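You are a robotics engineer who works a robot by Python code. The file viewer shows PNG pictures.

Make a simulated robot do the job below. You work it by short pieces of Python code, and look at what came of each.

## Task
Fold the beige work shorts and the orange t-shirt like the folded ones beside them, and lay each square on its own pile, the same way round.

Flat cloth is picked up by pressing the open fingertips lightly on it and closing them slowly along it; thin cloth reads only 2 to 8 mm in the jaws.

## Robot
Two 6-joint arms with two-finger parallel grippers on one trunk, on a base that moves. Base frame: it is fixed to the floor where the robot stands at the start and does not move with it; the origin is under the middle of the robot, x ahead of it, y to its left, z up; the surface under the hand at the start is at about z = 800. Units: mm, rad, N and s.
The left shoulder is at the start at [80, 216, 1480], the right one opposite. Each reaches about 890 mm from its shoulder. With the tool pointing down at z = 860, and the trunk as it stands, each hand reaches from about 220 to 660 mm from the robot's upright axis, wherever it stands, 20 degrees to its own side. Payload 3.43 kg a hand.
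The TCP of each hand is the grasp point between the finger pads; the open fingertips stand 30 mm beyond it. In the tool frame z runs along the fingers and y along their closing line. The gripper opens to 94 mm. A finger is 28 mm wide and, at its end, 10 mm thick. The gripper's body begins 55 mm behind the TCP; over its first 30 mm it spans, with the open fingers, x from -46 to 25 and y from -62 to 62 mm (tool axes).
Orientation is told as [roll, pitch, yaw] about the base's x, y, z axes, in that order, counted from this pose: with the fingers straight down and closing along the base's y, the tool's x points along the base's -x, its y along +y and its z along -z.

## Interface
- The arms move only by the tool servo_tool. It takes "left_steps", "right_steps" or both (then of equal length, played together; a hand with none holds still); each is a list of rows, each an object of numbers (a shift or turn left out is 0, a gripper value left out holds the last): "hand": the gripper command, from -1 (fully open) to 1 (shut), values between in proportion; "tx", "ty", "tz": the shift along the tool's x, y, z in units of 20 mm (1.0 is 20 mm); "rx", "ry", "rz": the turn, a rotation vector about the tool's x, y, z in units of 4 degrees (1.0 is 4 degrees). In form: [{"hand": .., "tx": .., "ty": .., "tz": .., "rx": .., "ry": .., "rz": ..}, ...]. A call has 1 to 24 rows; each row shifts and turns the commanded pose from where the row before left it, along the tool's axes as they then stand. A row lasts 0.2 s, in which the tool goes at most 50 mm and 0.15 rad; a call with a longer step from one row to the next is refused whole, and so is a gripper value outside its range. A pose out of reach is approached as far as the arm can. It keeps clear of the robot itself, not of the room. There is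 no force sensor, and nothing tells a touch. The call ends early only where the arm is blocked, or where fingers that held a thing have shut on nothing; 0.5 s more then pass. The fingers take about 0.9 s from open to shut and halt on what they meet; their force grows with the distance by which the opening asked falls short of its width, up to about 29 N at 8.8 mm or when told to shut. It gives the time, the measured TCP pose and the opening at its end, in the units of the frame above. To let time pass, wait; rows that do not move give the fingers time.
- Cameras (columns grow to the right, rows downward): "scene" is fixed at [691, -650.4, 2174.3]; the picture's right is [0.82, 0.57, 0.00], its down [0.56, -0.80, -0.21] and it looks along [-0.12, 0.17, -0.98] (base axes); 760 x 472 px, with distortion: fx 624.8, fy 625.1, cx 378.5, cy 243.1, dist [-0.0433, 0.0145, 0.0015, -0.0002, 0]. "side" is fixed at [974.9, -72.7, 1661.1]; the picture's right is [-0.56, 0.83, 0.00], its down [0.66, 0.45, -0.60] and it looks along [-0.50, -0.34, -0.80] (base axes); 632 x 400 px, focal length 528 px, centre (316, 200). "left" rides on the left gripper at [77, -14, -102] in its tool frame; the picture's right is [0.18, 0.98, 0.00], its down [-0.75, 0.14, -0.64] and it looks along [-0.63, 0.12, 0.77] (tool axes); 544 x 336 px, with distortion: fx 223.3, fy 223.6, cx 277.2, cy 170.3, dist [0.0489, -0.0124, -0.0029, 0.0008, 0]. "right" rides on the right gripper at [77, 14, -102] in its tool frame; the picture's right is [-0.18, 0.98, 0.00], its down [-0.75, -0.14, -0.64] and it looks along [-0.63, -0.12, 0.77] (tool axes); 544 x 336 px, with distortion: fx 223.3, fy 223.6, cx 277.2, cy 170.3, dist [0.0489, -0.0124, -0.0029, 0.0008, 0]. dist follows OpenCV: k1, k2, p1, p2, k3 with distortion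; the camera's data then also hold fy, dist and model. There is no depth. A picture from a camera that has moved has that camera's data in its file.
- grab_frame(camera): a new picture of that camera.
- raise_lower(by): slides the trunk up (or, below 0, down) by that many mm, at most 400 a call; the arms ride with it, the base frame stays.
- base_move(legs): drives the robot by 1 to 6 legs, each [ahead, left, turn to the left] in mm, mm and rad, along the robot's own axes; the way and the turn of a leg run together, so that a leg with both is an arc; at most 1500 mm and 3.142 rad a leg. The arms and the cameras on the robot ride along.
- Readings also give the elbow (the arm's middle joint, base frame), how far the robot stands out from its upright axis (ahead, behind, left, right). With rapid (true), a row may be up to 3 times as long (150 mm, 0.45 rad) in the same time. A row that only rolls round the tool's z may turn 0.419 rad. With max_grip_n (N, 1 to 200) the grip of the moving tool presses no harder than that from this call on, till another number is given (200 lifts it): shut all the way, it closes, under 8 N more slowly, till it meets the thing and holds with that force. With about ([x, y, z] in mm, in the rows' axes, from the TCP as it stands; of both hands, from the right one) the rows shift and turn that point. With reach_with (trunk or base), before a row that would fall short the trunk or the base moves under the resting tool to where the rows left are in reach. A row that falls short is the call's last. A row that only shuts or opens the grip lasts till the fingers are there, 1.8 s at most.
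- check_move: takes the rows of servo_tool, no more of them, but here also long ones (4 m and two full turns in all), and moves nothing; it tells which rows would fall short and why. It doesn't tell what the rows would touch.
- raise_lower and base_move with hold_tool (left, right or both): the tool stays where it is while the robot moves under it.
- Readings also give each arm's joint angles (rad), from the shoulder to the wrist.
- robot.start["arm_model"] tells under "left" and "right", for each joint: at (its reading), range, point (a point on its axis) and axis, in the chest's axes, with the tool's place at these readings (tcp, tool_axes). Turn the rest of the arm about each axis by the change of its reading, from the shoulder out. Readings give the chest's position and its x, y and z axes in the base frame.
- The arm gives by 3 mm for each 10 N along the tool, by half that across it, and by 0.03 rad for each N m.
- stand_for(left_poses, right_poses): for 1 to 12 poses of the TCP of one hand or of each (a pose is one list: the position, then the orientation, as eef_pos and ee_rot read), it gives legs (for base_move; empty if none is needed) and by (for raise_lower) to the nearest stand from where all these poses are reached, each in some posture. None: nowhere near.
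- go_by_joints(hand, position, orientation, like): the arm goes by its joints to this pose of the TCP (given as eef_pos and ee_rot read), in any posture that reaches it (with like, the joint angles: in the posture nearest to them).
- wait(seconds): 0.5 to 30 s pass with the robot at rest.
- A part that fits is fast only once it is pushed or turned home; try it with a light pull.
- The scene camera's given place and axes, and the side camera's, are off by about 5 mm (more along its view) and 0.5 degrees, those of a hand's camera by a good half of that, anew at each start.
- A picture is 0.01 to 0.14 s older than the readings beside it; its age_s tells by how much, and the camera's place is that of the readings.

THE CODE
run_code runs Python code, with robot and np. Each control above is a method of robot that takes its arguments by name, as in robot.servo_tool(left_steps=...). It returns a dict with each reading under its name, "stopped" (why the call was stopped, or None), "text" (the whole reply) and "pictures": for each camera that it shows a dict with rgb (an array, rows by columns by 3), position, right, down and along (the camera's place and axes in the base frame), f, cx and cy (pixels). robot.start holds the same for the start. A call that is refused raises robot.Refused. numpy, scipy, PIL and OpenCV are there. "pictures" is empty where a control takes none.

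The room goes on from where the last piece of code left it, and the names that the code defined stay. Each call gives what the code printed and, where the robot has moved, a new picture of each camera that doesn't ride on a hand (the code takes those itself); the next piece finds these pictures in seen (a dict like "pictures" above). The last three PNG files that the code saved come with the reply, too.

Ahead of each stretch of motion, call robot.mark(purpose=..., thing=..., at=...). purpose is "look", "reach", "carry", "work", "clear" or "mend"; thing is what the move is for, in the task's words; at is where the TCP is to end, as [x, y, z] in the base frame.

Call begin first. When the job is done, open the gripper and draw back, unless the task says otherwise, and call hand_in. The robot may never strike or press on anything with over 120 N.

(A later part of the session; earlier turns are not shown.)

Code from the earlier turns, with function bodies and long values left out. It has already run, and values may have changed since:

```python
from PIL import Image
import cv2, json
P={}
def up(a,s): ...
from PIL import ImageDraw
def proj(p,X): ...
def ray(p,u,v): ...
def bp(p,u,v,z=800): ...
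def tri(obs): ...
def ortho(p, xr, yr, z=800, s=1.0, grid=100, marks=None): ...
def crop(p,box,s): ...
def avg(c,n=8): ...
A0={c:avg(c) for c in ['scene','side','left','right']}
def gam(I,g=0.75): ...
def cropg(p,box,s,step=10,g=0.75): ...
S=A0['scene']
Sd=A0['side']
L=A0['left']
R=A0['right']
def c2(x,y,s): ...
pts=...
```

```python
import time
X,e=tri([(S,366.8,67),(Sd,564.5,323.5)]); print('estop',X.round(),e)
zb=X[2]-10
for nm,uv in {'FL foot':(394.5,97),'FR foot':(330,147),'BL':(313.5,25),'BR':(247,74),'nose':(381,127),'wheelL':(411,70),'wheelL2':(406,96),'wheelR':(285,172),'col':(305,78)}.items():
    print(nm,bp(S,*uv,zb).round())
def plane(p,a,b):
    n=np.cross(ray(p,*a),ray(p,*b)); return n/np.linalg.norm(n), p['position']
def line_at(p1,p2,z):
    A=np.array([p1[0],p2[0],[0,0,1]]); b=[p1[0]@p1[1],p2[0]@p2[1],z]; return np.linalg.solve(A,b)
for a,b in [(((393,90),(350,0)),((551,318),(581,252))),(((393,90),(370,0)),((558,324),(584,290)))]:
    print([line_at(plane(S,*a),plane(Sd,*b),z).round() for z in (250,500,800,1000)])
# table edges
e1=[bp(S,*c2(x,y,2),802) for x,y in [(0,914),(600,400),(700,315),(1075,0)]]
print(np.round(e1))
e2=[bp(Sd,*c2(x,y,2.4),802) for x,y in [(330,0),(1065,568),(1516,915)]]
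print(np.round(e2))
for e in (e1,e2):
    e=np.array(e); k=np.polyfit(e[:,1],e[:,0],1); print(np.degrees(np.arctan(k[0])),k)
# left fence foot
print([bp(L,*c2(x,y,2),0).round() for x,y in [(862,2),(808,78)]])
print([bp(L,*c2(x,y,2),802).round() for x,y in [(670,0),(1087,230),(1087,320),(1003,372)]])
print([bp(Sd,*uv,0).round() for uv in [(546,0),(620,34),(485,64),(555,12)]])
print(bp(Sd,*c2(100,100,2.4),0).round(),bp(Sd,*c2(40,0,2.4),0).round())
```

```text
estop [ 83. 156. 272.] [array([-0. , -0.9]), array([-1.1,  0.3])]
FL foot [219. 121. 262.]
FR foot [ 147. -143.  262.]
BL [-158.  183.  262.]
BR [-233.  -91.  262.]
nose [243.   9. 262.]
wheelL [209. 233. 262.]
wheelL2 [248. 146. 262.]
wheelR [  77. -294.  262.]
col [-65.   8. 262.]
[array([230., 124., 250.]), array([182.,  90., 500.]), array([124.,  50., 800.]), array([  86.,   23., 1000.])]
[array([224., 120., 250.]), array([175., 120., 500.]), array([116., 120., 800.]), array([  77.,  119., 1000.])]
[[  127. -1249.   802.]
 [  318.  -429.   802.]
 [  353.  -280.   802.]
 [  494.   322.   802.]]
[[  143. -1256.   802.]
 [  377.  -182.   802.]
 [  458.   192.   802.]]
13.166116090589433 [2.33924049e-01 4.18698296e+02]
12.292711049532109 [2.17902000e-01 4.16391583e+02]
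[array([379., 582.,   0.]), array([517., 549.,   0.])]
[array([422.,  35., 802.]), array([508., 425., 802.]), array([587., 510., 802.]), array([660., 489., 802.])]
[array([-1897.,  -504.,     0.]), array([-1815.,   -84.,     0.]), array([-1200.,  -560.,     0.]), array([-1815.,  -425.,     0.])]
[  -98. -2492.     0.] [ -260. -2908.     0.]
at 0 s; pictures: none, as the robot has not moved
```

```python
from scipy.spatial.transform import Rotation as Rot, Slerp
from scipy.optimize import least_squares
TH=np.radians(-12.6)
RT=Rot.from_euler('z',TH).as_matrix()      # table frame (u far, v left) -> base
def T2B(p): return RT@np.asarray(p,float)
def B2T(p): return RT.T@np.asarray(p,float)
def orthoT(p,ur,vr,z=803,s=1.0,grid=50,marks=None,g=0.8,lines=None):
    us=np.arange(ur[1],ur[0],-1/s); vs=np.arange(vr[1],vr[0],-1/s)
    V,U=np.meshgrid(vs,us)
    X=np.stack([U,V,np.full_like(U,z)],-1)@RT.T
    uv=np.nan_to_num(proj(p,X),nan=-100).astype(np.float32)
    I=gam(Image.fromarray(cv2.remap(p['rgb'],uv[...,0],uv[...,1],cv2.INTER_CUBIC)),g); D=ImageDraw.Draw(I,'RGBA')
    if grid:
        for x in range(int(np.ceil(ur[0]/grid))*grid,int(ur[1])+1,grid):
            D.line([(0,(ur[1]-x)*s),(I.width,(ur[1]-x)*s)],fill=(255,255,255,50)); D.text((2,(ur[1]-x)*s),str(x),fill=(255,255,0,255))
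        for y in range(int(np.ceil(vr[0]/grid))*grid,int(vr[1])+1,grid):
            D.line([((vr[1]-y)*s,0),((vr[1]-y)*s,I.height)],fill=(255,255,255,50)); D.text(((vr[1]-y)*s+2,2),str(y),fill=(255,255,0,255))
    for m in (marks or []):
        u=(vr[1]-m[1])*s; v=(ur[1]-m[0])*s; D.ellipse([u-3,v-3,u+3,v+3],outline=(0,255,255,255))
    for ln in (lines or []):
        D.line([((vr[1]-m[1])*s,(ur[1]-m[0])*s) for m in ln],fill=(0,255,255,200))
    return I
# left fence foot line from two cameras
n1=plane(L,c2(862,2,2),c2(808,78,2)); n2=plane(S,(444,9),(463,27))
A=np.array([n1[0],n2[0],RT[:,0]]); print('fence',B2T(np.linalg.solve(A,[n1[0]@n1[1],n2[0]@n2[1],200])))
print('pile corners',[B2T(tri(o)[0]).round() for o in [[(S,530+440/7-.5,855/7-.5),(L,300+95/6-.5,125+442/6-.5)],[(S,530+500/7-.5,848/7-.5),(L,300+107/6-.5,125+500/6-.5)],[(S,530+565/7-.5,832/7-.5),(L,300+138/6-.5,125+542/6-.5)],[(S,530+150/7-.5,420/7-.5),(L,300+480/6-.5,125+165/6-.5)]]])
AM=robot.start['arm_model']
JI=[0,1,3,4,5,6]
def rotm(a,t):
    x,y,z=a; K=np.array([[0,-z,y],[z,0,-x],[-y,x,0]]); return np.eye(3)+np.sin(t)*K+(1-np.cos(t))*K@K
MD={h:dict(at=np.array(AM[h]['at'])[JI],pt=np.array(AM[h]['point'])[JI],ax=np.array([np.array(a)/np.linalg.norm(a) for a in np.array(AM[h]['axis'])[JI]]),rg=np.array(AM[h]['range'])[JI],tcp=np.array(AM[h]['tcp']),Rt=np.array(AM[h]['tool_axes']).T) for h in ('left','right')}
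def fk(h,q):
    m=MD[h]; Rm=np.eye(3); t=np.zeros(3); pts=[]; axs=[]
    for i in range(6):
        pts.append(Rm@m['pt'][i]+t); axs.append(Rm@m['ax'][i])
        Ri=rotm(m['ax'][i],q[i]-m['at'][i]); t=Rm@(m['pt'][i]-Ri@m['pt'][i])+t; Rm=Rm@Ri
    return Rm@m['tcp']+t, Rm@m['Rt'], np.array(pts), np.array(axs)
def ik(h,p,Rd,q0=None,it=60):
    m=MD[h]; q=np.array(m['at'] if q0 is None else q0,float)
    for k in range(it):
        x,Rx,pts,axs=fk(h,q)
        e=np.r_[p-x,200*Rot.from_matrix(Rd@Rx.T).as_rotvec()]
        if np.linalg.norm(e)<0.2: break
        J=np.vstack([np.cross(axs,x-pts).T,200*axs.T])
        dq=J.T@np.linalg.solve(J@J.T+25*np.eye(6),e)
        dq*=min(1,0.4/np.abs(dq).max()); q=q+dq; q[2]=max(q[2],-0.1)
    mar=np.minimum(q-m['rg'][:,0],m['rg'][:,1]-q)
    return q,np.linalg.norm(e),mar
R0=np.diag([-1.,1,-1])
def ee2R(e): return Rot.from_euler('xyz',e).as_matrix()@R0
def R2ee(Rm): return Rot.from_matrix(Rm@R0).as_euler('xyz')
print(ee2R(robot.start['right_ee_rot']).round(4), MD['right']['Rt'])
for q in ([0,0,0.035,0,0,0],[0,0,0.2,0,0,0],[0,0,0.4,0,0,0],[0,0,0.6,0,0,0]):
    x,Rx,pts,axs=fk('left',q); print(np.linalg.norm(pts[4]-pts[1]).round())
a=orthoT(A0['scene'],(380,1150),(-450,680),s=1.5); a.save('a.png')
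a=orthoT(A0['side'],(380,1150),(-1280,-150),s=1.5); a.save('b.png')
a=orthoT(A0['scene'],(480,860),(230,660),z=840,s=3); a.save('c.png')
```

```text
fence [200.         668.14588345 -33.40124323]
pile corners [array([726., 283., 804.]), array([739., 293., 819.]), array([750., 311., 824.]), array([554., 311., 829.])]
[[-1.    -0.002  0.003]
 [-0.002  1.    -0.002]
 [-0.003 -0.002 -1.   ]] [[-1.     -0.0012  0.0042]
 [-0.0012  1.     -0.0018]
 [-0.0042 -0.0018 -1.    ]]
681.0
684.0
681.0
672.0
at 0 s; pictures: a.png, b.png, c.png
```

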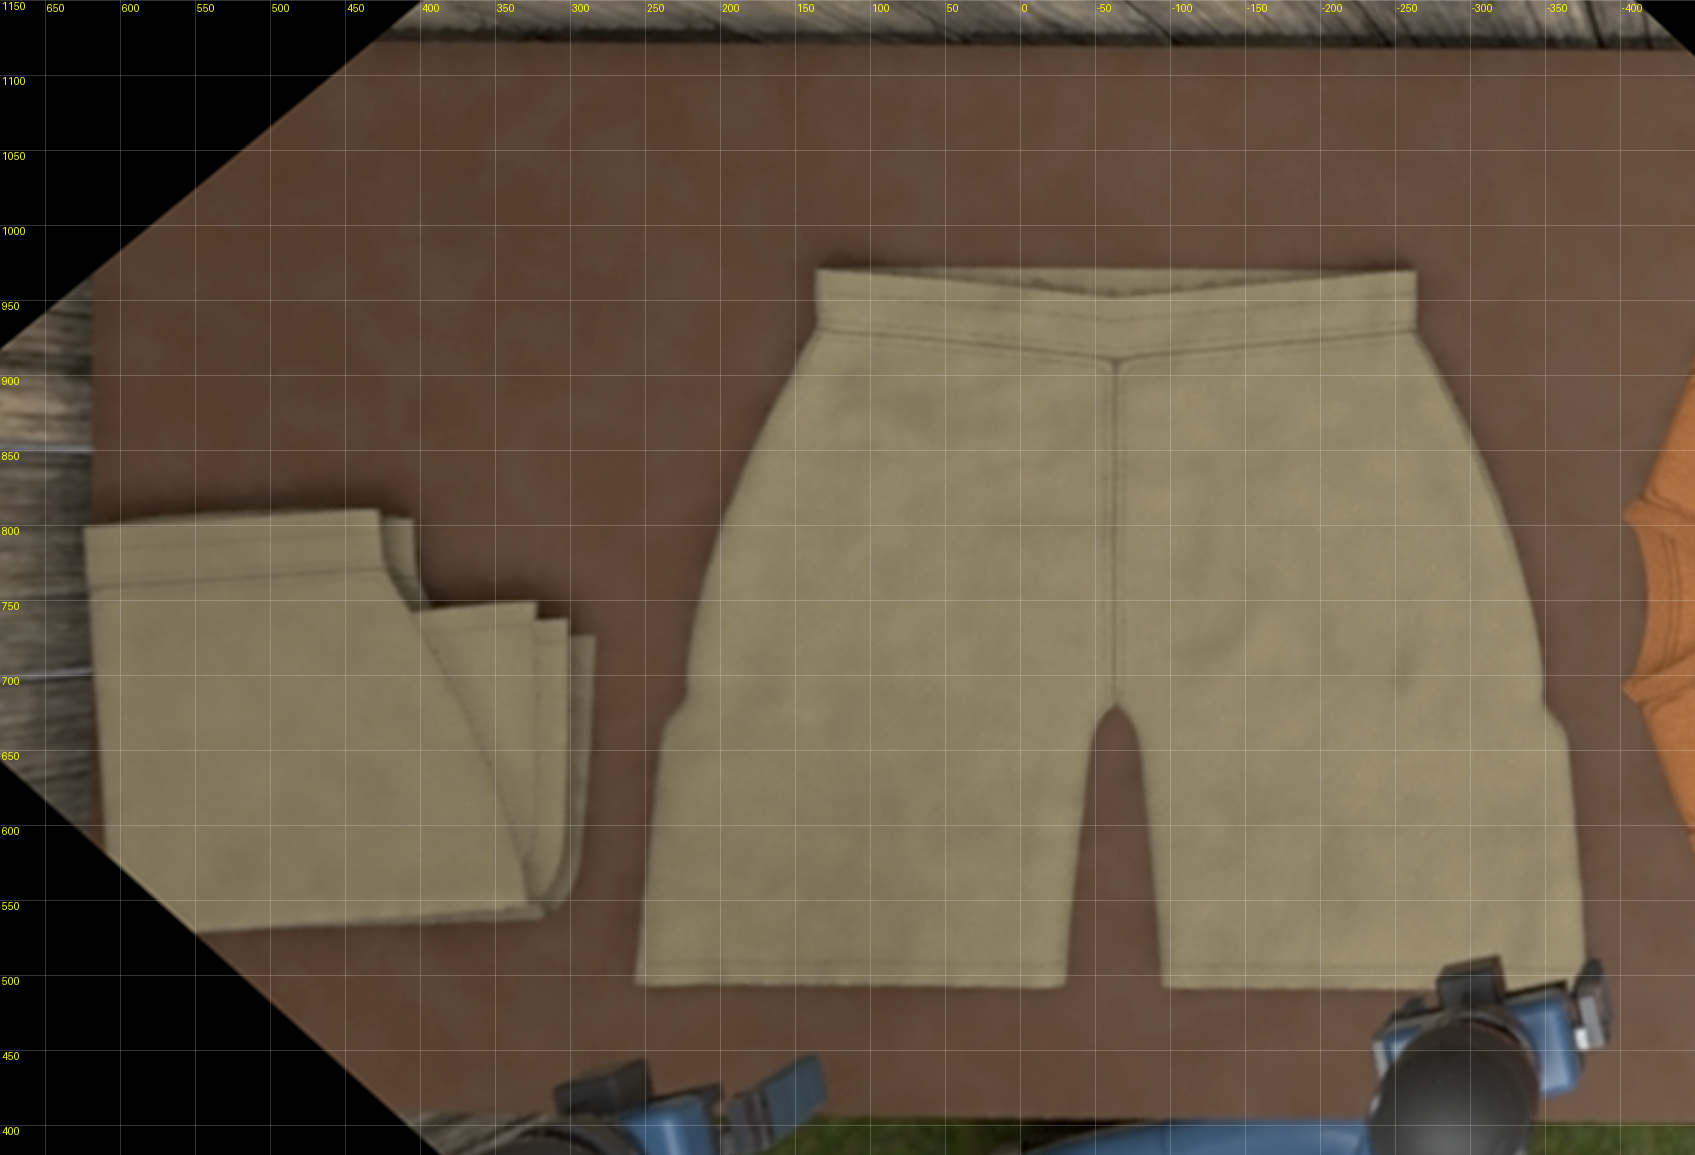

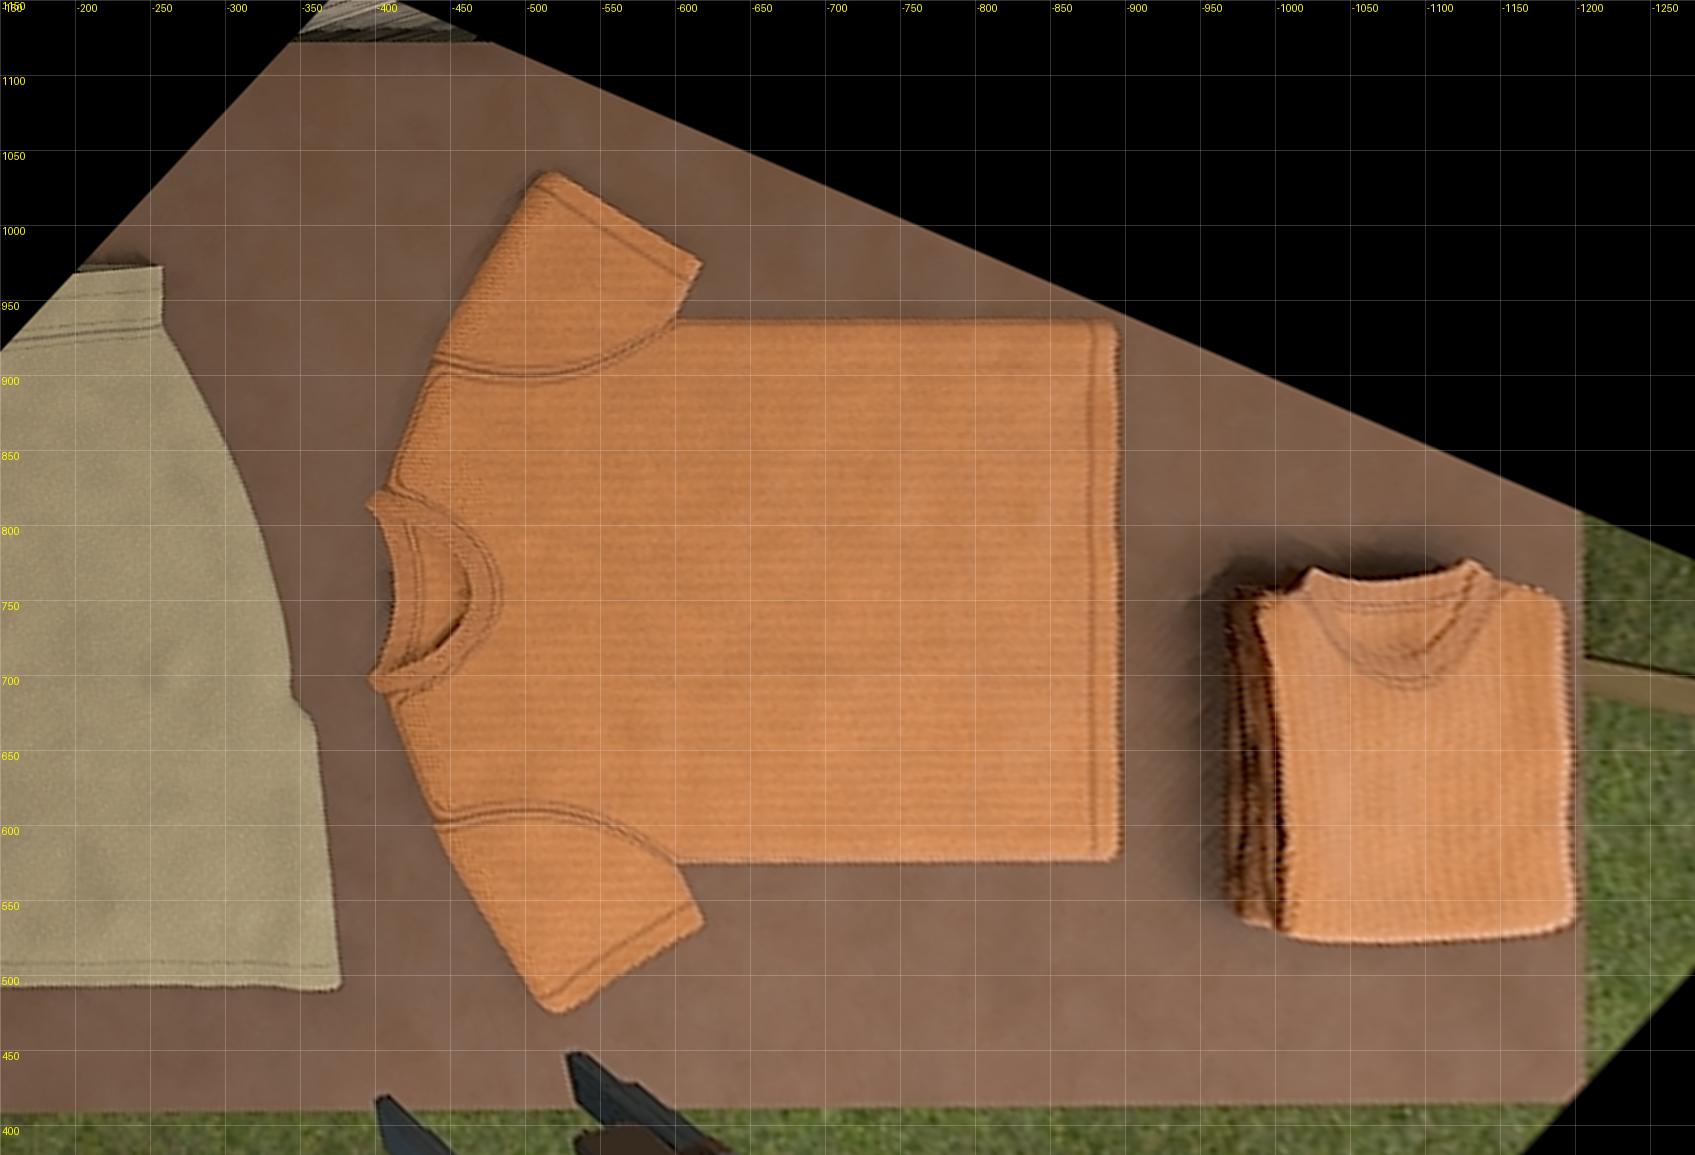

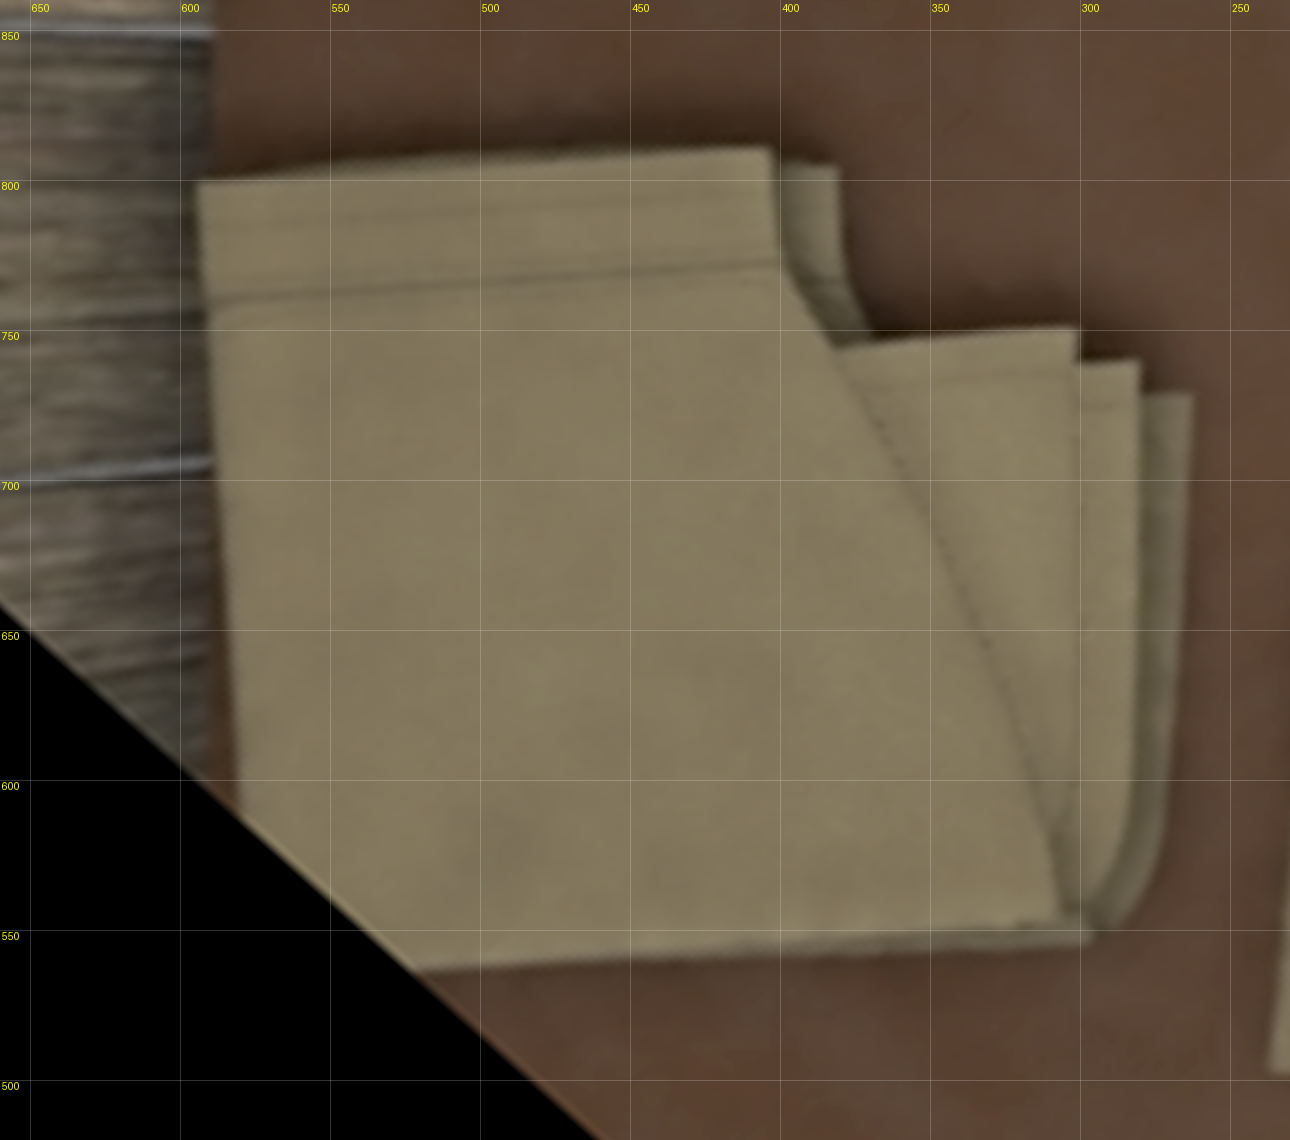

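```python
def Rz(a): return Rot.from_euler('z',a,degrees=True).as_matrix()
def Rx_(a): return Rot.from_euler('x',a,degrees=True).as_matrix()
def Ry_(a): return Rot.from_euler('y',a,degrees=True).as_matrix()
def ori(yaw=0,fu=0,fv=0):
    # table frame; fingers lean to +u by fu and to +v by fv (deg); yaw 0: closing along v, camera on the -u side
    return Rx_(fv)@Ry_(-fu)@Rz(yaw)@R0
def tcp_of(tip,Rm): return np.asarray(tip,float)-30*Rm[:,2]
def seed(h,p):
    m=MD[h]; s=m['pt'][1]; a=np.arctan2(p[1]-s[1],p[0]-s[0])
    q=m['at'].copy(); q[0]=a if h=='left' else -a; q[1]=0.7; q[2]=1.2; q[3]=0; q[4]=-1.8; q[5]=-q[0]; return q
def solve(h,stand,tip,Rm,q0=None):
    # stand=(u,v,heading deg,chest z), all in table frame
    Rs=Rz(stand[2]); o=np.array([stand[0],stand[1],stand[3]])
    p=Rs.T@(tcp_of(tip,Rm)-o); Rd=Rs.T@Rm
    q,e,mar=ik(h,p,Rd,seed(h,p) if q0 is None else q0)
    if q0 is None and abs(q[5])>np.pi:
        q[5]=(q[5]+np.pi)%(2*np.pi)-np.pi; q,e,mar=ik(h,p,Rd,q)
    x,Rx,pts,axs=fk(h,q)
    W=lambda a:Rs@a+o
    return dict(q=q,e=e,mar=mar,sh=W(pts[1]),el=W(pts[2]),wr=W(pts[4]),tcp=W(x),R=Rs@Rx)
def segd(a,b,c,d):
    t=np.linspace(0,1,12)[:,None]; A=a+(b-a)*t; C=c+(d-c)*t
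    return np.linalg.norm(A[:,None]-C[None],axis=-1).min()
def caps(s):
    z=s['R'][:,2]; x=s['R'][:,0]; y=s['R'][:,1]; t=s['tcp']
    return [(s['sh'],s['el'],62),(s['el'],s['wr'],52),(s['wr'],t-110*z,48),(t-75*z-35*y-10*x,t-75*z+35*y-10*x,38),(t-55*z,t+20*z,22),(t-105*z+80*x,t-130*z+40*x,25)]
def clear(a,b): return min(segd(p,q,r,s)-r1-r2 for p,q,r1 in caps(a) for r,s,r2 in caps(b))
def show(stand,lp,rp):
    out=[]
    a=solve('left',stand,*lp); b=solve('right',stand,*rp)
    return 'L e%.0f q%s m%.2f elz%.0f | R e%.0f q%s m%.2f elz%.0f | clr %.0f'%(a['e'],a['q'].round(2),a['mar'].min(),a['el'][2],b['e'],b['q'].round(2),b['mar'].min(),b['el'][2],clear(a,b))
def score(stand,pairs):
    sc=1e9
    for lp,rp in pairs:
        a=solve('left',stand,*lp); b=solve('right',stand,*rp)
        if a['e']>1 or b['e']>1: return -9
        sc=min(sc,a['mar'].min(),b['mar'].min(),a['q'][2]-0.35,b['q'][2]-0.35,(clear(a,b)-20)/200,(min(a['el'][2],b['el'][2])-900)/200)
    return sc
import itertools
res=[]
t0=time.time()
for hd,v,zc,fu in itertools.product([30,45,60,75],[-100,-200,-300,-400],[1250,1300,1350,1400],[0,15]):
    st=(180,v,hd,zc)
    pairs=[(((515,225,802),ori(0)),((940,105,802),ori(0,fu)))]
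    res.append((round(score(st,pairs),2),st,fu))
res.sort(key=lambda r:-r[0]); print(*res[:14],sep='\n')
res=[]
for hd,v,zc,fu in itertools.product([30,45,60,75],[-400,-500,-600,-700],[1250,1300,1350,1400],[0,15]):
    st=(180,v,hd,zc)
    pairs=[(((515,-360,812),ori(0,0,40)),((940,-240,812),ori(0,fu,40)))]
    res.append((round(score(st,pairs),2),st,fu))
res.sort(key=lambda r:-r[0]); print(*res[:14],sep='\n'); print(time.time()-t0)
```

```text
(np.float64(0.48), (180, -100, 60, 1400), 15)
(np.float64(0.44), (180, -100, 75, 1350), 0)
(np.float64(0.44), (180, -100, 75, 1350), 15)
(np.float64(0.42), (180, -200, 75, 1300), 0)
(np.float64(0.42), (180, -200, 75, 1300), 15)
(np.float64(0.34), (180, -100, 75, 1400), 15)
(np.float64(0.32), (180, -100, 60, 1350), 0)
(np.float64(0.32), (180, -100, 60, 1350), 15)
(np.float64(0.32), (180, -200, 60, 1350), 15)
(np.float64(0.29), (180, -100, 75, 1400), 0)
(np.float64(0.28), (180, -100, 75, 1300), 0)
(np.float64(0.28), (180, -100, 75, 1300), 15)
(np.float64(0.26), (180, -200, 75, 1250), 0)
(np.float64(0.26), (180, -200, 75, 1250), 15)
(np.float64(0.2), (180, -600, 75, 1350), 0)
(np.float64(0.18), (180, -500, 45, 1400), 15)
(np.float64(0.15), (180, -600, 60, 1400), 15)
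(np.float64(0.14), (180, -400, 45, 1350), 0)
(np.float64(0.14), (180, -400, 60, 1350), 0)
(np.float64(0.13), (180, -500, 60, 1350), 0)
(np.float64(0.13), (180, -700, 75, 1300), 0)
(np.float64(0.12), (180, -500, 75, 1400), 0)
(np.float64(0.11), (180, -400, 75, 1350), 0)
(np.float64(0.1), (180, -500, 75, 1350), 0)
(np.float64(0.09), (180, -600, 60, 1300), 0)
(np.float64(0.09), (180, -700, 60, 1300), 15)
(np.float64(0.06), (180, -400, 75, 1300), 0)
(np.float64(0.06), (180, -700, 75, 1350), 15)
2.2657980918884277
at 0 s; pictures: none, as the robot has not moved
```

```python
VC=-63
def arc1(phi,fu=10,fvs=(0,20,40,45,40)):
    c,s=np.cos(np.radians(phi)),np.sin(np.radians(phi))
    fv=np.interp(phi,[0,45,90,135,180],fvs)
    return (((515,VC+290*c,802+265*s),ori(0,0,fv)),((940,VC+170*c,802+155*s),ori(0,fu,fv)))
res=[]
for hd,v,zc,fu in itertools.product([60,70,80,90,100],[-200,-250,-300,-350,-400],[1280,1320,1360,1400],[0,15]):
    st=(180,v,hd,zc)
    res.append((round(float(score(st,[arc1(p,fu) for p in (0,180,45,90,135)])),2),st,fu))
res.sort(key=lambda r:-r[0]); print(*res[:10],sep='\n')
st,fu=res[0][1:]
for p in (0,45,90,135,180): print(p,show(st,*arc1(p,fu)))
print()
res=[]
for hd,v,zc,fu,dv in itertools.product([60,70,80],[-100,-150,-200],[1320,1360,1400],[0,10],[-200,-300]):
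    st=(180,v,hd,zc); st2=(180,v+dv,hd,zc)
    res.append((round(float(min(score(st,[arc1(p,fu) for p in (0,35,65)]),score(st2,[arc1(p,fu) for p in (180,115,145)]))),2),st,fu,dv))
res.sort(key=lambda r:-r[0]); print(*res[:10],sep='\n')
```

```text
(-9.0, (180, -200, 60, 1280), 0)
(-9.0, (180, -200, 60, 1280), 15)
(-9.0, (180, -200, 60, 1320), 0)
(-9.0, (180, -200, 60, 1320), 15)
(-9.0, (180, -200, 60, 1360), 0)
(-9.0, (180, -200, 60, 1360), 15)
(-9.0, (180, -200, 60, 1400), 0)
(-9.0, (180, -200, 60, 1400), 15)
(-9.0, (180, -250, 60, 1280), 0)
(-9.0, (180, -250, 60, 1280), 15)
0 L e0 q[-0.57  0.57  1.25  0.   -1.82 -0.48] m0.19 elz995 | R e0 q[ 0.47  1.01  0.42 -0.   -1.43  0.57] m0.38 elz1119 | clr 228
45 L e0 q[-0.87  0.62  1.75 -0.45 -2.26 -0.48] m-0.25 elz1008 | R e0 q[ 0.66  0.74  1.26  0.34 -1.84  0.5 ] m0.17 elz1036 | clr 136
90 L e0 q[-1.42  0.75  1.64 -1.04 -2.38 -0.41] m-0.37 elz1041 | R e0 q[ 1.    0.62  1.48  0.76 -1.94  0.39] m0.06 elz1008 | clr -76
135 L e0 q[-1.75  0.96  0.89 -0.77 -2.26  0.32] m-0.25 elz1103 | R e0 q[ 1.25  0.6   1.33  0.85 -1.96  0.12] m0.04 elz1001 | clr -42
180 L e63 q[-1.83  0.97  0.4  -0.45 -1.87  0.78] m0.04 elz1106 | R e0 q[ 1.31  0.6   1.03  0.69 -1.79 -0.17] m0.22 elz1001 | clr 75

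(-0.33, (180, -150, 70, 1360), 0, -300)
(-0.36, (180, -100, 60, 1360), 0, -300)
(-0.4, (180, -100, 60, 1320), 0, -300)
(-0.42, (180, -150, 60, 1400), 10, -300)
(-0.42, (180, -150, 70, 1320), 0, -300)
(-0.44, (180, -150, 80, 1320), 0, -300)
(-0.44, (180, -150, 80, 1360), 10, -300)
(-0.45, (180, -100, 60, 1360), 10, -300)
(-0.45, (180, -200, 60, 1360), 10, -200)
(-0.45, (180, -200, 60, 1360), 10, -300)
at 0 s; pictures: none, as the robot has not moved
```

```python
def arc1(phi,fuL=35,fuR=20,fuR0=10,fvs=(0,15,25,35,35)):
    c,s=np.cos(np.radians(phi)),np.sin(np.radians(phi))
    fv=np.interp(phi,[0,45,90,135,180],fvs)
    return (((515,VC+290*c,802+265*s),ori(0,fuL*s,fv)),((940,VC+170*c,802+155*s),ori(0,fuR0+(fuR-fuR0)*s,fv)))
res=[]
for hd,v,zc,fu,dv in itertools.product([50,60,70,80],[-100,-150,-200],[1360,1400,1440],[0,10,20],[-250,-350]):
    st=(180,v,hd,zc); st2=(180,v+dv,hd,zc)
    res.append((round(float(min(score(st,[arc1(p,35,25,fu) for p in (0,35,60)]),score(st2,[arc1(p,35,25,fu) for p in (180,120,145)]))),2),st,fu,dv))
res.sort(key=lambda r:-r[0]); print(*res[:14],sep='\n')
_,st,fu,dv=res[0]; st2=(st[0],st[1]+dv,st[2],st[3])
for p in (0,35,60): print(p,show(st,*arc1(p,35,25,fu)))
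for p in (120,145,180): print(p,show(st2,*arc1(p,35,25,fu)))
```

```text
(-0.05, (180, -200, 60, 1400), 20, -350)
(-0.06, (180, -150, 60, 1440), 20, -350)
(-0.09, (180, -150, 60, 1400), 10, -350)
(-0.11, (180, -200, 70, 1360), 10, -350)
(-0.13, (180, -100, 50, 1400), 10, -350)
(-0.14, (180, -150, 60, 1400), 20, -350)
(-0.15, (180, -150, 60, 1360), 10, -350)
(-0.16, (180, -150, 50, 1400), 20, -350)
(-0.16, (180, -200, 60, 1360), 10, -350)
(-0.18, (180, -100, 50, 1400), 20, -350)
(-0.18, (180, -100, 70, 1400), 0, -350)
(-0.18, (180, -150, 70, 1400), 10, -350)
(-0.2, (180, -100, 50, 1360), 10, -350)
(-0.2, (180, -100, 60, 1400), 10, -350)
0 L e0 q[-0.57  0.6   0.82  0.   -1.42 -0.48] m0.59 elz1121 | R e0 q[ 0.4   0.84  0.3  -0.27 -0.88  0.8 ] m0.27 elz1187 | clr 214
35 L e0 q[-0.68  0.26  1.78 -0.06 -1.64 -0.42] m0.37 elz1060 | R e0 q[ 0.5   0.48  1.24 -0.05 -1.27  0.6 ] m0.74 elz1095 | clr 173
60 L e0 q[-0.93  0.17  2.09 -0.22 -1.69 -0.29] m0.32 elz1049 | R e0 q[ 0.63  0.37  1.52  0.1  -1.37  0.49] m0.63 elz1075 | clr 110
120 L e0 q[-0.89  0.15  2.05 -0.38 -1.54 -0.43] m0.46 elz1047 | R e0 q[ 0.4   0.57  1.13  0.16 -1.03  0.73] m0.98 elz1115 | clr 103
145 L e0 q[-1.18  0.17  1.79 -0.62 -1.61 -0.12] m0.39 elz1049 | R e0 q[ 0.51  0.46  1.15  0.32 -0.96  0.57] m1.05 elz1093 | clr 22
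180 L e0 q[-1.28  0.45  0.94 -0.59 -1.55  0.3 ] m0.46 elz1089 | R e0 q[ 0.58  0.52  0.78  0.5  -0.75  0.3 ] m0.75 elz1104 | clr 22
at 0 s; pictures: none, as the robot has not moved
```

```python
from scipy.optimize import differential_evolution
def poses1(x):
    v,hd,zc,dv,fu0,fu1,fuL1=x
    st=(175,v,hd,zc); st2=(175,v+dv,hd,zc)
    a=[(((515,227,802),ori(0)),((940,107,802),ori(0,fu0)))]
    a.append((((515,VC+150,1030),ori(0,35,20)),((940,VC+85,936),ori(0,25,20))))
    b=[(((515,VC-150,1030),ori(0,35,25)),((940,VC-85,936),ori(0,25,25))),
       (((515,VC-250,935),ori(0,25,30)),((940,VC-147,880),ori(0,20,30))),
       (((515,-360,812),ori(0,fuL1,30)),((940,-240,812),ori(0,fu1,30)))]
    return st,st2,a,b
def cost(x):
    st,st2,a,b=poses1(x)
    s=min(score(st,a),score(st2,b))
    return -min(s,0.25)+0.004*x[4]+0.002*x[5]+0.001*x[6]+abs(x[3])*0.0001
r=differential_evolution(cost,[(-260,-50),(45,90),(1250,1450),(-520,-250),(0,25),(0,25),(0,25)],maxiter=22,popsize=8,seed=1,polish=False)
print(r.x.round(),r.fun)
st,st2,a,b=poses1(r.x)
for p in a: print(show(st,*p))
for p in b: print(show(st2,*p))
```

```text
[-196.   69. 1327. -453.    6.    6.   18.] -0.15103997550779752
L e0 q[-0.72  0.71  0.85  0.   -1.56 -0.49] m0.44 elz1076 | R e0 q[ 0.67  0.78  0.71 -0.05 -1.41  0.54] m0.60 elz1096 | clr 201
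L e0 q[-1.04  0.32  2.11 -0.18 -1.75 -0.38] m0.25 elz995 | R e0 q[ 0.89  0.38  1.73  0.16 -1.58  0.45] m0.43 elz1005 | clr 91
L e0 q[-0.72  0.41  1.94 -0.03 -1.61 -0.65] m0.40 elz1009 | R e0 q[ 0.45  0.78  1.   -0.01 -1.18  0.86] m0.83 elz1097 | clr 127
L e0 q[-1.02  0.26  1.85 -0.37 -1.55 -0.41] m0.46 elz988 | R e0 q[ 0.58  0.63  1.11  0.2  -1.14  0.7 ] m0.86 elz1056 | clr 70
L e0 q[-1.15  0.25  1.5  -0.48 -1.39 -0.14] m0.61 elz985 | R e0 q[ 0.69  0.77  0.67  0.44 -1.1   0.42] m0.64 elz1093 | clr 100
at 0 s; pictures: none, as the robot has not moved
```

```python
def poses1(x):
    v,hd,zc,fu0,fu1,fuL1=x; dv=-300
    st=(175,v,hd,zc); st2=(175,v+dv,hd,zc)
    a=[(((515,227,802),ori(0)),((940,107,802),ori(0,fu0)))]
    a.append((((515,VC+150,1035),ori(0,35,20)),((940,VC+150,885),ori(0,18,15))))
    b=[(((515,VC-150,1035),ori(0,35,20)),((940,VC-150,885),ori(0,18,15))),
       (((515,VC-250,935),ori(0,28,25)),((940,VC-162,850),ori(0,15,25))),
       (((515,-360,812),ori(0,fuL1,28)),((940,-240,812),ori(0,fu1,30)))]
    return st,st2,a,b
def cost(x):
    st,st2,a,b=poses1(x)
    s=min(score(st,a),score(st2,b))
    return -min(s,0.22)+0.006*x[3]+0.002*x[4]+0.001*x[5]
r=differential_evolution(cost,[(-330,-120),(55,95),(1220,1450),(0,25),(0,25),(0,30)],maxiter=25,popsize=8,seed=1,polish=False)
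print(r.x.round(),r.fun)
st,st2,a,b=poses1(r.x)
for p in a: print(show(st,*p))
for p in b: print(show(st2,*p))
```

```text
[-289.   68. 1295.   16.    0.   21.] -0.06854079027212313
L e0 q[-0.56  0.92  0.55  0.   -1.47 -0.62] m0.51 elz1106 | R e0 q[ 0.47  0.91  0.54 -0.19 -1.24  0.75] m0.50 elz1103 | clr 224
L e0 q[-0.79  0.44  2.07 -0.04 -1.81 -0.53] m0.19 elz982 | R e0 q[ 0.56  0.67  1.23  0.02 -1.49  0.66] m0.51 elz1034 | clr 131
L e0 q[-0.79  0.44  2.07 -0.04 -1.81 -0.53] m0.19 elz982 | R e0 q[ 0.56  0.67  1.23  0.02 -1.49  0.66] m0.51 elz1034 | clr 131
L e0 q[-1.1   0.26  1.98 -0.34 -1.68 -0.33] m0.33 elz954 | R e0 q[ 0.65  0.59  1.23  0.23 -1.37  0.59] m0.64 elz1015 | clr 57
L e0 q[-1.25  0.21  1.66 -0.48 -1.5  -0.08] m0.50 elz949 | R e0 q[ 0.76  0.73  0.85  0.48 -1.37  0.38] m0.63 elz1049 | clr 81
at 0 s; pictures: none, as the robot has not moved
```

```python
from scipy.interpolate import PchipInterpolator
ST={'r':robot.start}
CMD={}
GR={'left':-1.0,'right':-1.0}
def meas(h,r=None):
    r=r or ST['r']; Rm=RT.T@ee2R(r[h+'_ee_rot']); return B2T(r[h+'_eef_pos'])+30*Rm[:,2],Rm   # fingertip centre, table frame
def stand(r=None):
    r=r or ST['r']; c=B2T(r['chest position']); ax=np.array(r['chest axes'][0])
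    return (c[0],c[1],np.degrees(np.arctan2(ax[1],ax[0])-TH),c[2])
def sync(hs=('left','right')):
    for h in hs: CMD[h]=meas(h)
sync()
def rep(r=None):
    r=r or ST['r']
    print('t',r['clock'],'stop',r['stopped'],'stand',np.round(stand(r),1))
    for h in ('left','right'):
        p,Rm=meas(h,r); print(' ',h,'tip',p.round(1),'err',(p-CMD[h][0]).round(1),'rot err %.3f'%Rot.from_matrix(Rm@CMD[h][1].T).magnitude(),'w',r[h+'_grip_width'],'q',r[h+'_joint angles'])
def g_of(w): return float(np.clip(1-2*w/94.0,-1,1))
def mkrows(h,poses,grips=None,start=None):
    p,Rm=start or CMD[h]; p=tcp_of(p,Rm); rows=[]
    for i,(tp,R2) in enumerate(poses):
        p2=tcp_of(tp,R2); t=Rm.T@(p2-p)/20; rv=np.degrees(Rot.from_matrix(Rm.T@R2).as_rotvec())/4
        row=dict(tx=t[0],ty=t[1],tz=t[2],rx=rv[0],ry=rv[1],rz=rv[2]); row={k:round(float(v),5) for k,v in row.items()}
        if grips is not None and grips[i] is not None: row['hand']=float(grips[i])
        rows.append(row); p,Rm=p2,R2
    return rows
def path(keys,n,ease=True):
    # keys: list of (tip,R) evenly spaced in the parameter; n poses after the first
    k=np.linspace(0,1,len(keys)); s=np.linspace(0,1,n+1)[1:]
    if ease: s=0.45*s+0.55*(3*s**2-2*s**3)
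    Pp=PchipInterpolator(k,np.array([np.asarray(a[0],float) for a in keys]))(s)
    Rr=Slerp(k,Rot.from_matrix(np.array([a[1] for a in keys])))(np.clip(s,0,1)).as_matrix()
    return list(zip(Pp,Rr))
def vet(lp=None,rp=None,st=None,verbose=True,cur=None):
    st=st or stand(); n=len(lp or rp); cur=cur or CMD
    lp=lp or [cur['left']]*n; rp=rp or [cur['right']]*n
    qa=qb=None; out=[]
    for a,b in zip(lp,rp):
        A_=solve('left',st,*a,q0=qa); B_=solve('right',st,*b,q0=qb); qa,qb=A_['q'],B_['q']
        out.append((max(A_['e'],B_['e']),A_['mar'].min(),B_['mar'].min(),qa[2],qb[2],clear(A_,B_),min(A_['el'][2],B_['el'][2]),max(A_['wr'][1],A_['el'][1])))
    o=np.array(out)
    stp=lambda h,ps:(max(np.linalg.norm(tcp_of(*b)-tcp_of(*a)) for a,b in zip([cur[h]]+ps,ps)),max(Rot.from_matrix(a[1].T@b[1]).magnitude() for a,b in zip([cur[h]]+ps,ps)))
    if verbose: print('vet e%.1f marL %.2f marR %.2f elbL %.2f elbR %.2f clr %.0f elz %.0f maxv %.0f'%(o[:,0].max(),*o[:,1:7].min(0),o[:,7].max()),'steps',np.round(stp('left',lp),2),np.round(stp('right',rp),2))
    return o
def go(lp=None,rp=None,lg=None,rg=None,quiet=False,**kw):
    n=len(lp or rp)
    for i in range(0,n,24):
        a={}
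        if lp: a['left_steps']=mkrows('left',lp[i:i+24],lg and lg[i:i+24])
        if rp: a['right_steps']=mkrows('right',rp[i:i+24],rg and rg[i:i+24])
        r=robot.servo_tool(**a,**kw); ST['r']=r
        if lp: CMD['left']=(np.array(lp[i:i+24][-1][0],float),lp[i:i+24][-1][1])
        if rp: CMD['right']=(np.array(rp[i:i+24][-1][0],float),rp[i:i+24][-1][1])
        if r['stopped']: print('STOPPED',r['stopped']); break
    if not quiet: rep()
    return r
def chk(lp=None,rp=None):
    a={}
    if lp: a['left_steps']=mkrows('left',lp[:24])
    if rp: a['right_steps']=mkrows('right',rp[:24])
    print(robot.check_move(**a)['text'][:600])
def leg(s0,s1):
    th=np.radians(s1[2]-s0[2]); d=(Rz(s0[2]).T@np.array([s1[0]-s0[0],s1[1]-s0[1],0]))[:2]
    if abs(th)>1e-4:
        V=np.array([[np.sin(th),-(1-np.cos(th))],[1-np.cos(th),np.sin(th)]])/th; d=np.linalg.solve(V,d)
    return [float(d[0]),float(d[1]),float(th)]
def drive(*tg,**kw):
    s=stand(); legs=[]
    for t in tg: legs.append(leg(s,t)); s=t
    r=robot.base_move(legs=legs,**kw); ST['r']=r; sync(); rep(); return r
def lift(by,**kw):
    r=robot.raise_lower(by=float(by),**kw); ST['r']=r; sync(); rep(); return r
def mark(p,thing,tip): robot.mark(purpose=p,thing=thing,at=[round(float(x),1) for x in T2B(np.asarray(tip,float)+[0,0,30])])
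def cam(c): return robot.grab_frame(camera=c)['pictures'][c]
def hands(name='h.png',s=2,g=0.8,n=3):
    a,b=avg('left',n),avg('right',n)
    gam(Image.fromarray(np.vstack([np.array(up(a['rgb'],s)),np.array(up(b['rgb'],s))])),g).save(name); return a,b
mark('reach','beige work shorts',(520,222,802))
r=drive((70,-265,68)); print(r['text'])
H1=hands(g=0.6)
```

```text
t 3.0 stop None stand [  69.7 -264.4   68.5 1479.5]
  left tip [ 272.5  182.7 1024.5] err [0. 0. 0.] rot err 0.000 w 93.9 q [-0.529, 0.389, 0.0, 1.621, 0.002, -2.007, 0.529]
  right tip [660.7 -21.9 983. ] err [0. 0. 0.] rot err 0.000 w 93.9 q [0.593, 0.255, 0.0, 1.684, 0.0, -1.936, -0.595]
clock: 3.0
left_eef_pos: [305.7, 118.8, 1054.5]
left_ee_rot: [-0.002, -0.002, 0.974]
left_grip_width: 93.9
left_joint angles: [-0.529, 0.389, 0.0, 1.621, 0.002, -2.007, 0.529]
left_elbow: [32.0, -13.0, 1158.0]
right_eef_pos: [639.9, -165.6, 1013.0]
right_ee_rot: [-0.002, -0.004, 0.976]
right_grip_width: 93.9
right_joint angles: [0.593, 0.255, 0.0, 1.684, 0.0, -1.936, -0.595]
right_elbow: [352.0, -282.0, 1138.0]
trunk travel left (down, up): [-811.0, 29.0]
robot x, y, heading: [10.5, -273.4, 0.974]
stands out: [540.0, 370.0, 380.0, 520.0]
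chest position: [10.4, -273.2, 1479.5]
chest axes: [[0.5613, 0.8276, -0.0005], [-0.8276, 0.5613, -0.0004], [-0.0001, 0.0006, 1.0]]
at 3 s; pictures: scene, side, h.png
```

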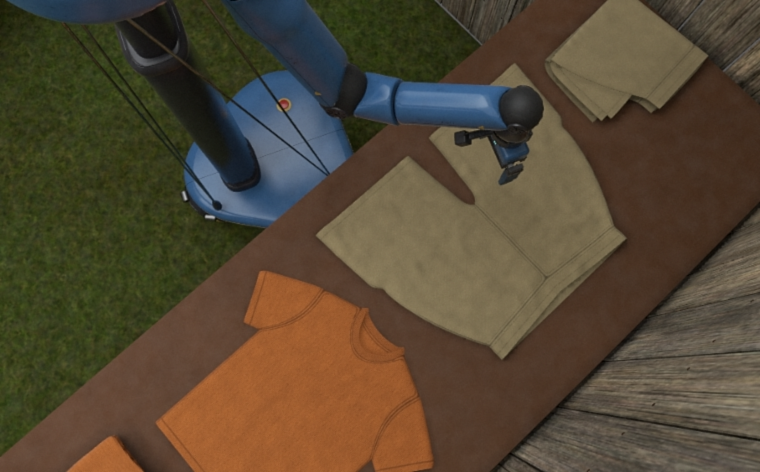

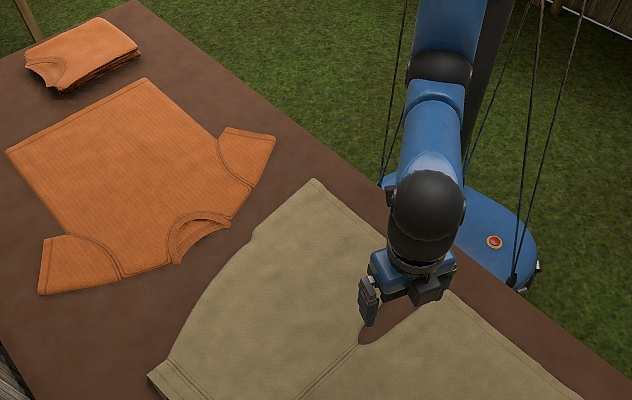

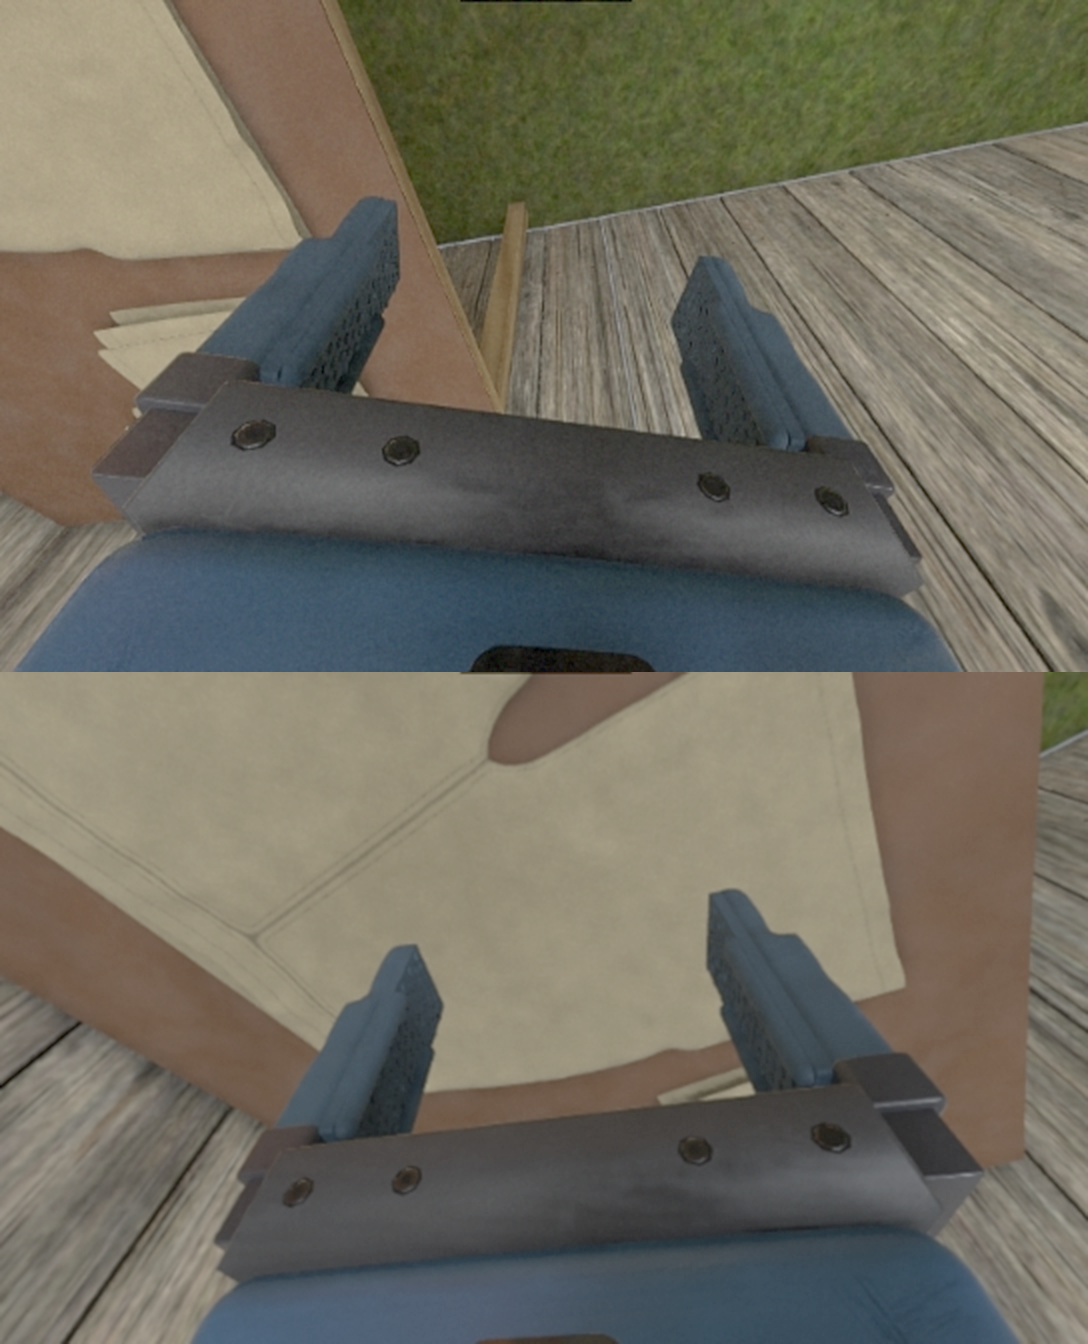

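```python
def inrobot(p,st):
    Rb=RT@Rz(st[2]); o=T2B([st[0],st[1],0]); q=dict(p)
    q['position']=Rb.T@(p['position']-o)
    for k in ('right','down','along'): q[k]=Rb.T@p[k]
    return q
s0=stand(robot.start); s1=stand()
S1=avg('scene',4); Sd1=avg('side',4)
cropg(S1,(40,0,380,240),4,20,0.6).save('a.png')
a=inrobot(Sd,s0); b=inrobot(S1,s1)
for la in [((470,255),(595,0)),((471,255),(611,0))]:
  for lb in [((329,174),(135,18)),((329,174),(203,0))]:
    print([line_at(plane(a,*la),plane(b,*lb),z).round() for z in (250,800,1200)])
c=inrobot(Sd1,s1); d=inrobot(S,s0)
print('FL foot',tri([(c,512,281),(d,394.5,97)]))
print('BR foot',tri([(b,218,205),(d,247,74)]))
print('leg',B2T(bp(H1[0],259,101,0)).round(), 'fence',B2T(bp(H1[0],300,110,0)).round(),B2T(bp(H1[0],500,68,0)).round())
```

```text
[array([ 164., -145.,  250.]), array([  36., -143.,  800.]), array([ -57., -142., 1200.])]
[array([ 157., -145.,  250.]), array([  85., -140.,  800.]), array([  33., -137., 1200.])]
[array([ 166., -148.,  250.]), array([  28., -129.,  800.]), array([ -73., -115., 1200.])]
[array([ 158., -148.,  250.]), array([  82., -128.,  800.]), array([  27., -113., 1200.])]
FL foot (array([228.86048569, 115.08172658, 283.74285085]), [array([-1.6, -1.1]), array([1.6, 0.2])])
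BR foot (array([-208.37779601, -108.37665951,  311.90673016]), [array([-0.5, -0.9]), array([-0.3,  0.9])])
leg [447. 566.   0.] fence [239. 657.   0.] [-712.  639.    0.]
at 3 s; pictures: a.png
```

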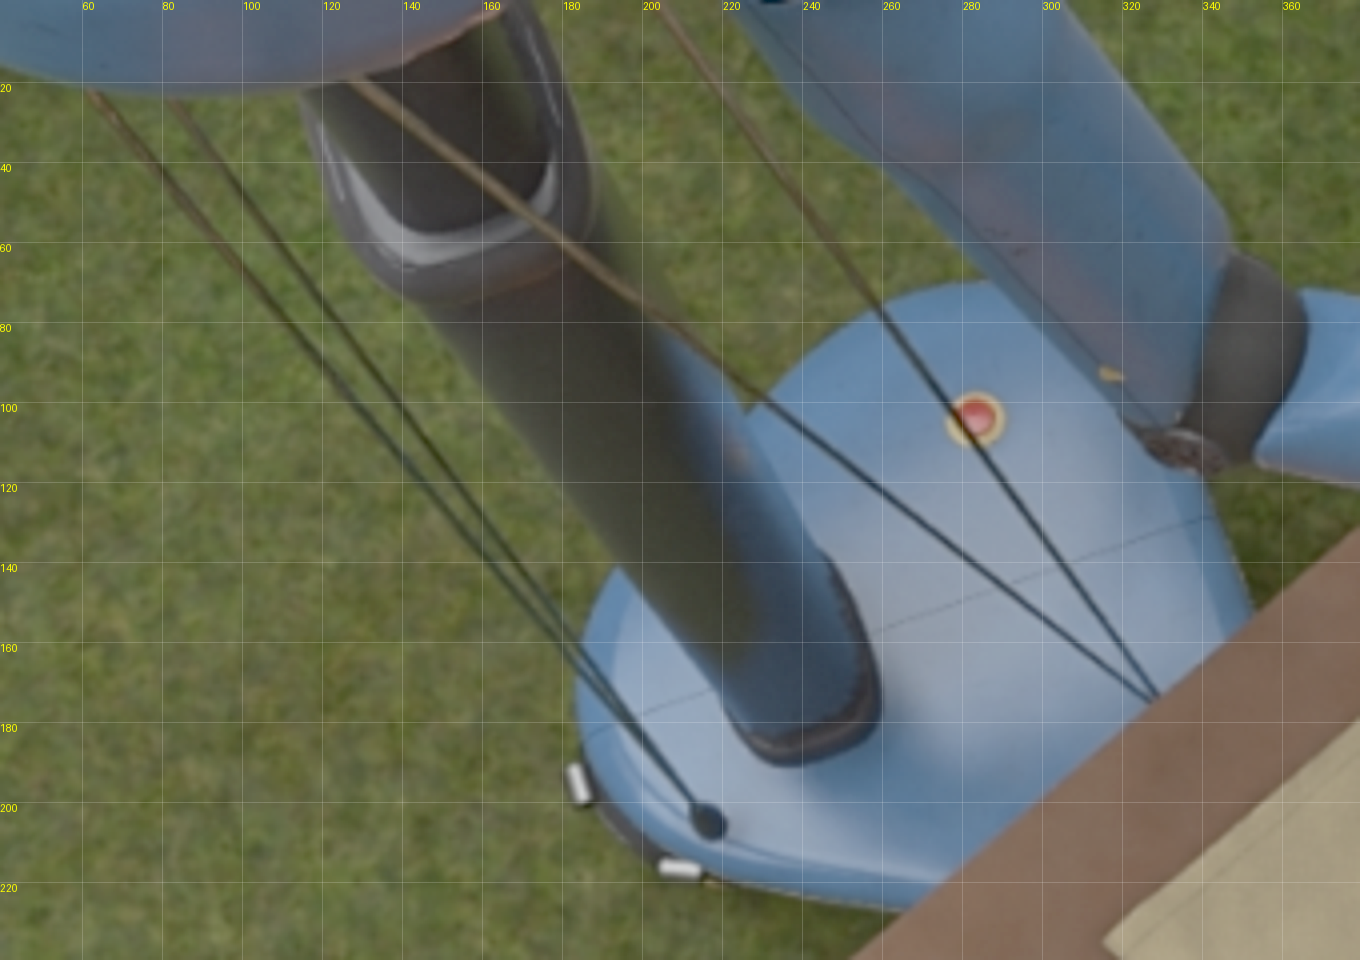

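```python
r=drive((190,-265,68))
DZ=165
lp=path([CMD['left'],((520,223,845+DZ),ori(0))],11)
rp=path([CMD['right'],((938,105,845+DZ),ori(0,9))],11)
vet(lp,rp); chk(lp,rp)
gs=list(np.linspace(-1,g_of(46),11))
o=vet(lp,rp,verbose=False)
if o[:,0].max()<2 and o[:,1:3].min()>-0.02:
    go(lp,rp,gs,gs)
    H2=hands()
```

```text
t 4.9 stop None stand [ 195.1 -265.9   68.  1479.5]
  left tip [ 399.9  179.8 1024.1] err [0. 0. 0.] rot err 0.000 w 93.9 q [-0.529, 0.389, 0.0, 1.621, 0.0, -2.007, 0.529]
  right tip [786.4 -27.6 981.2] err [0. 0. 0.] rot err 0.000 w 93.9 q [0.595, 0.255, 0.0, 1.684, 0.002, -1.936, -0.595]
vet e0.1 marL 0.01 marR 0.09 elbL 0.92 elbR 0.83 clr 222 elz 1141 maxv 223 steps [14.86  0.14] [23.12  0.14]
every row is in reach
t 7.6 stop None stand [ 191.4 -265.5   68.  1479.5]
  left tip [ 517.2  223.5 1011. ] err [-2.8  0.5  1. ] rot err 0.004 w 45.9 q [-0.593, 0.766, 0.0, 0.929, 0.003, -1.691, -0.592]
  right tip [ 935.4  105.5 1011.8] err [-2.6  0.5  1.8] rot err 0.005 w 46.2 q [0.517, 0.81, 0.0, 0.838, -0.101, -1.518, 0.668]
at 8 s; pictures: scene, side, h.png
```

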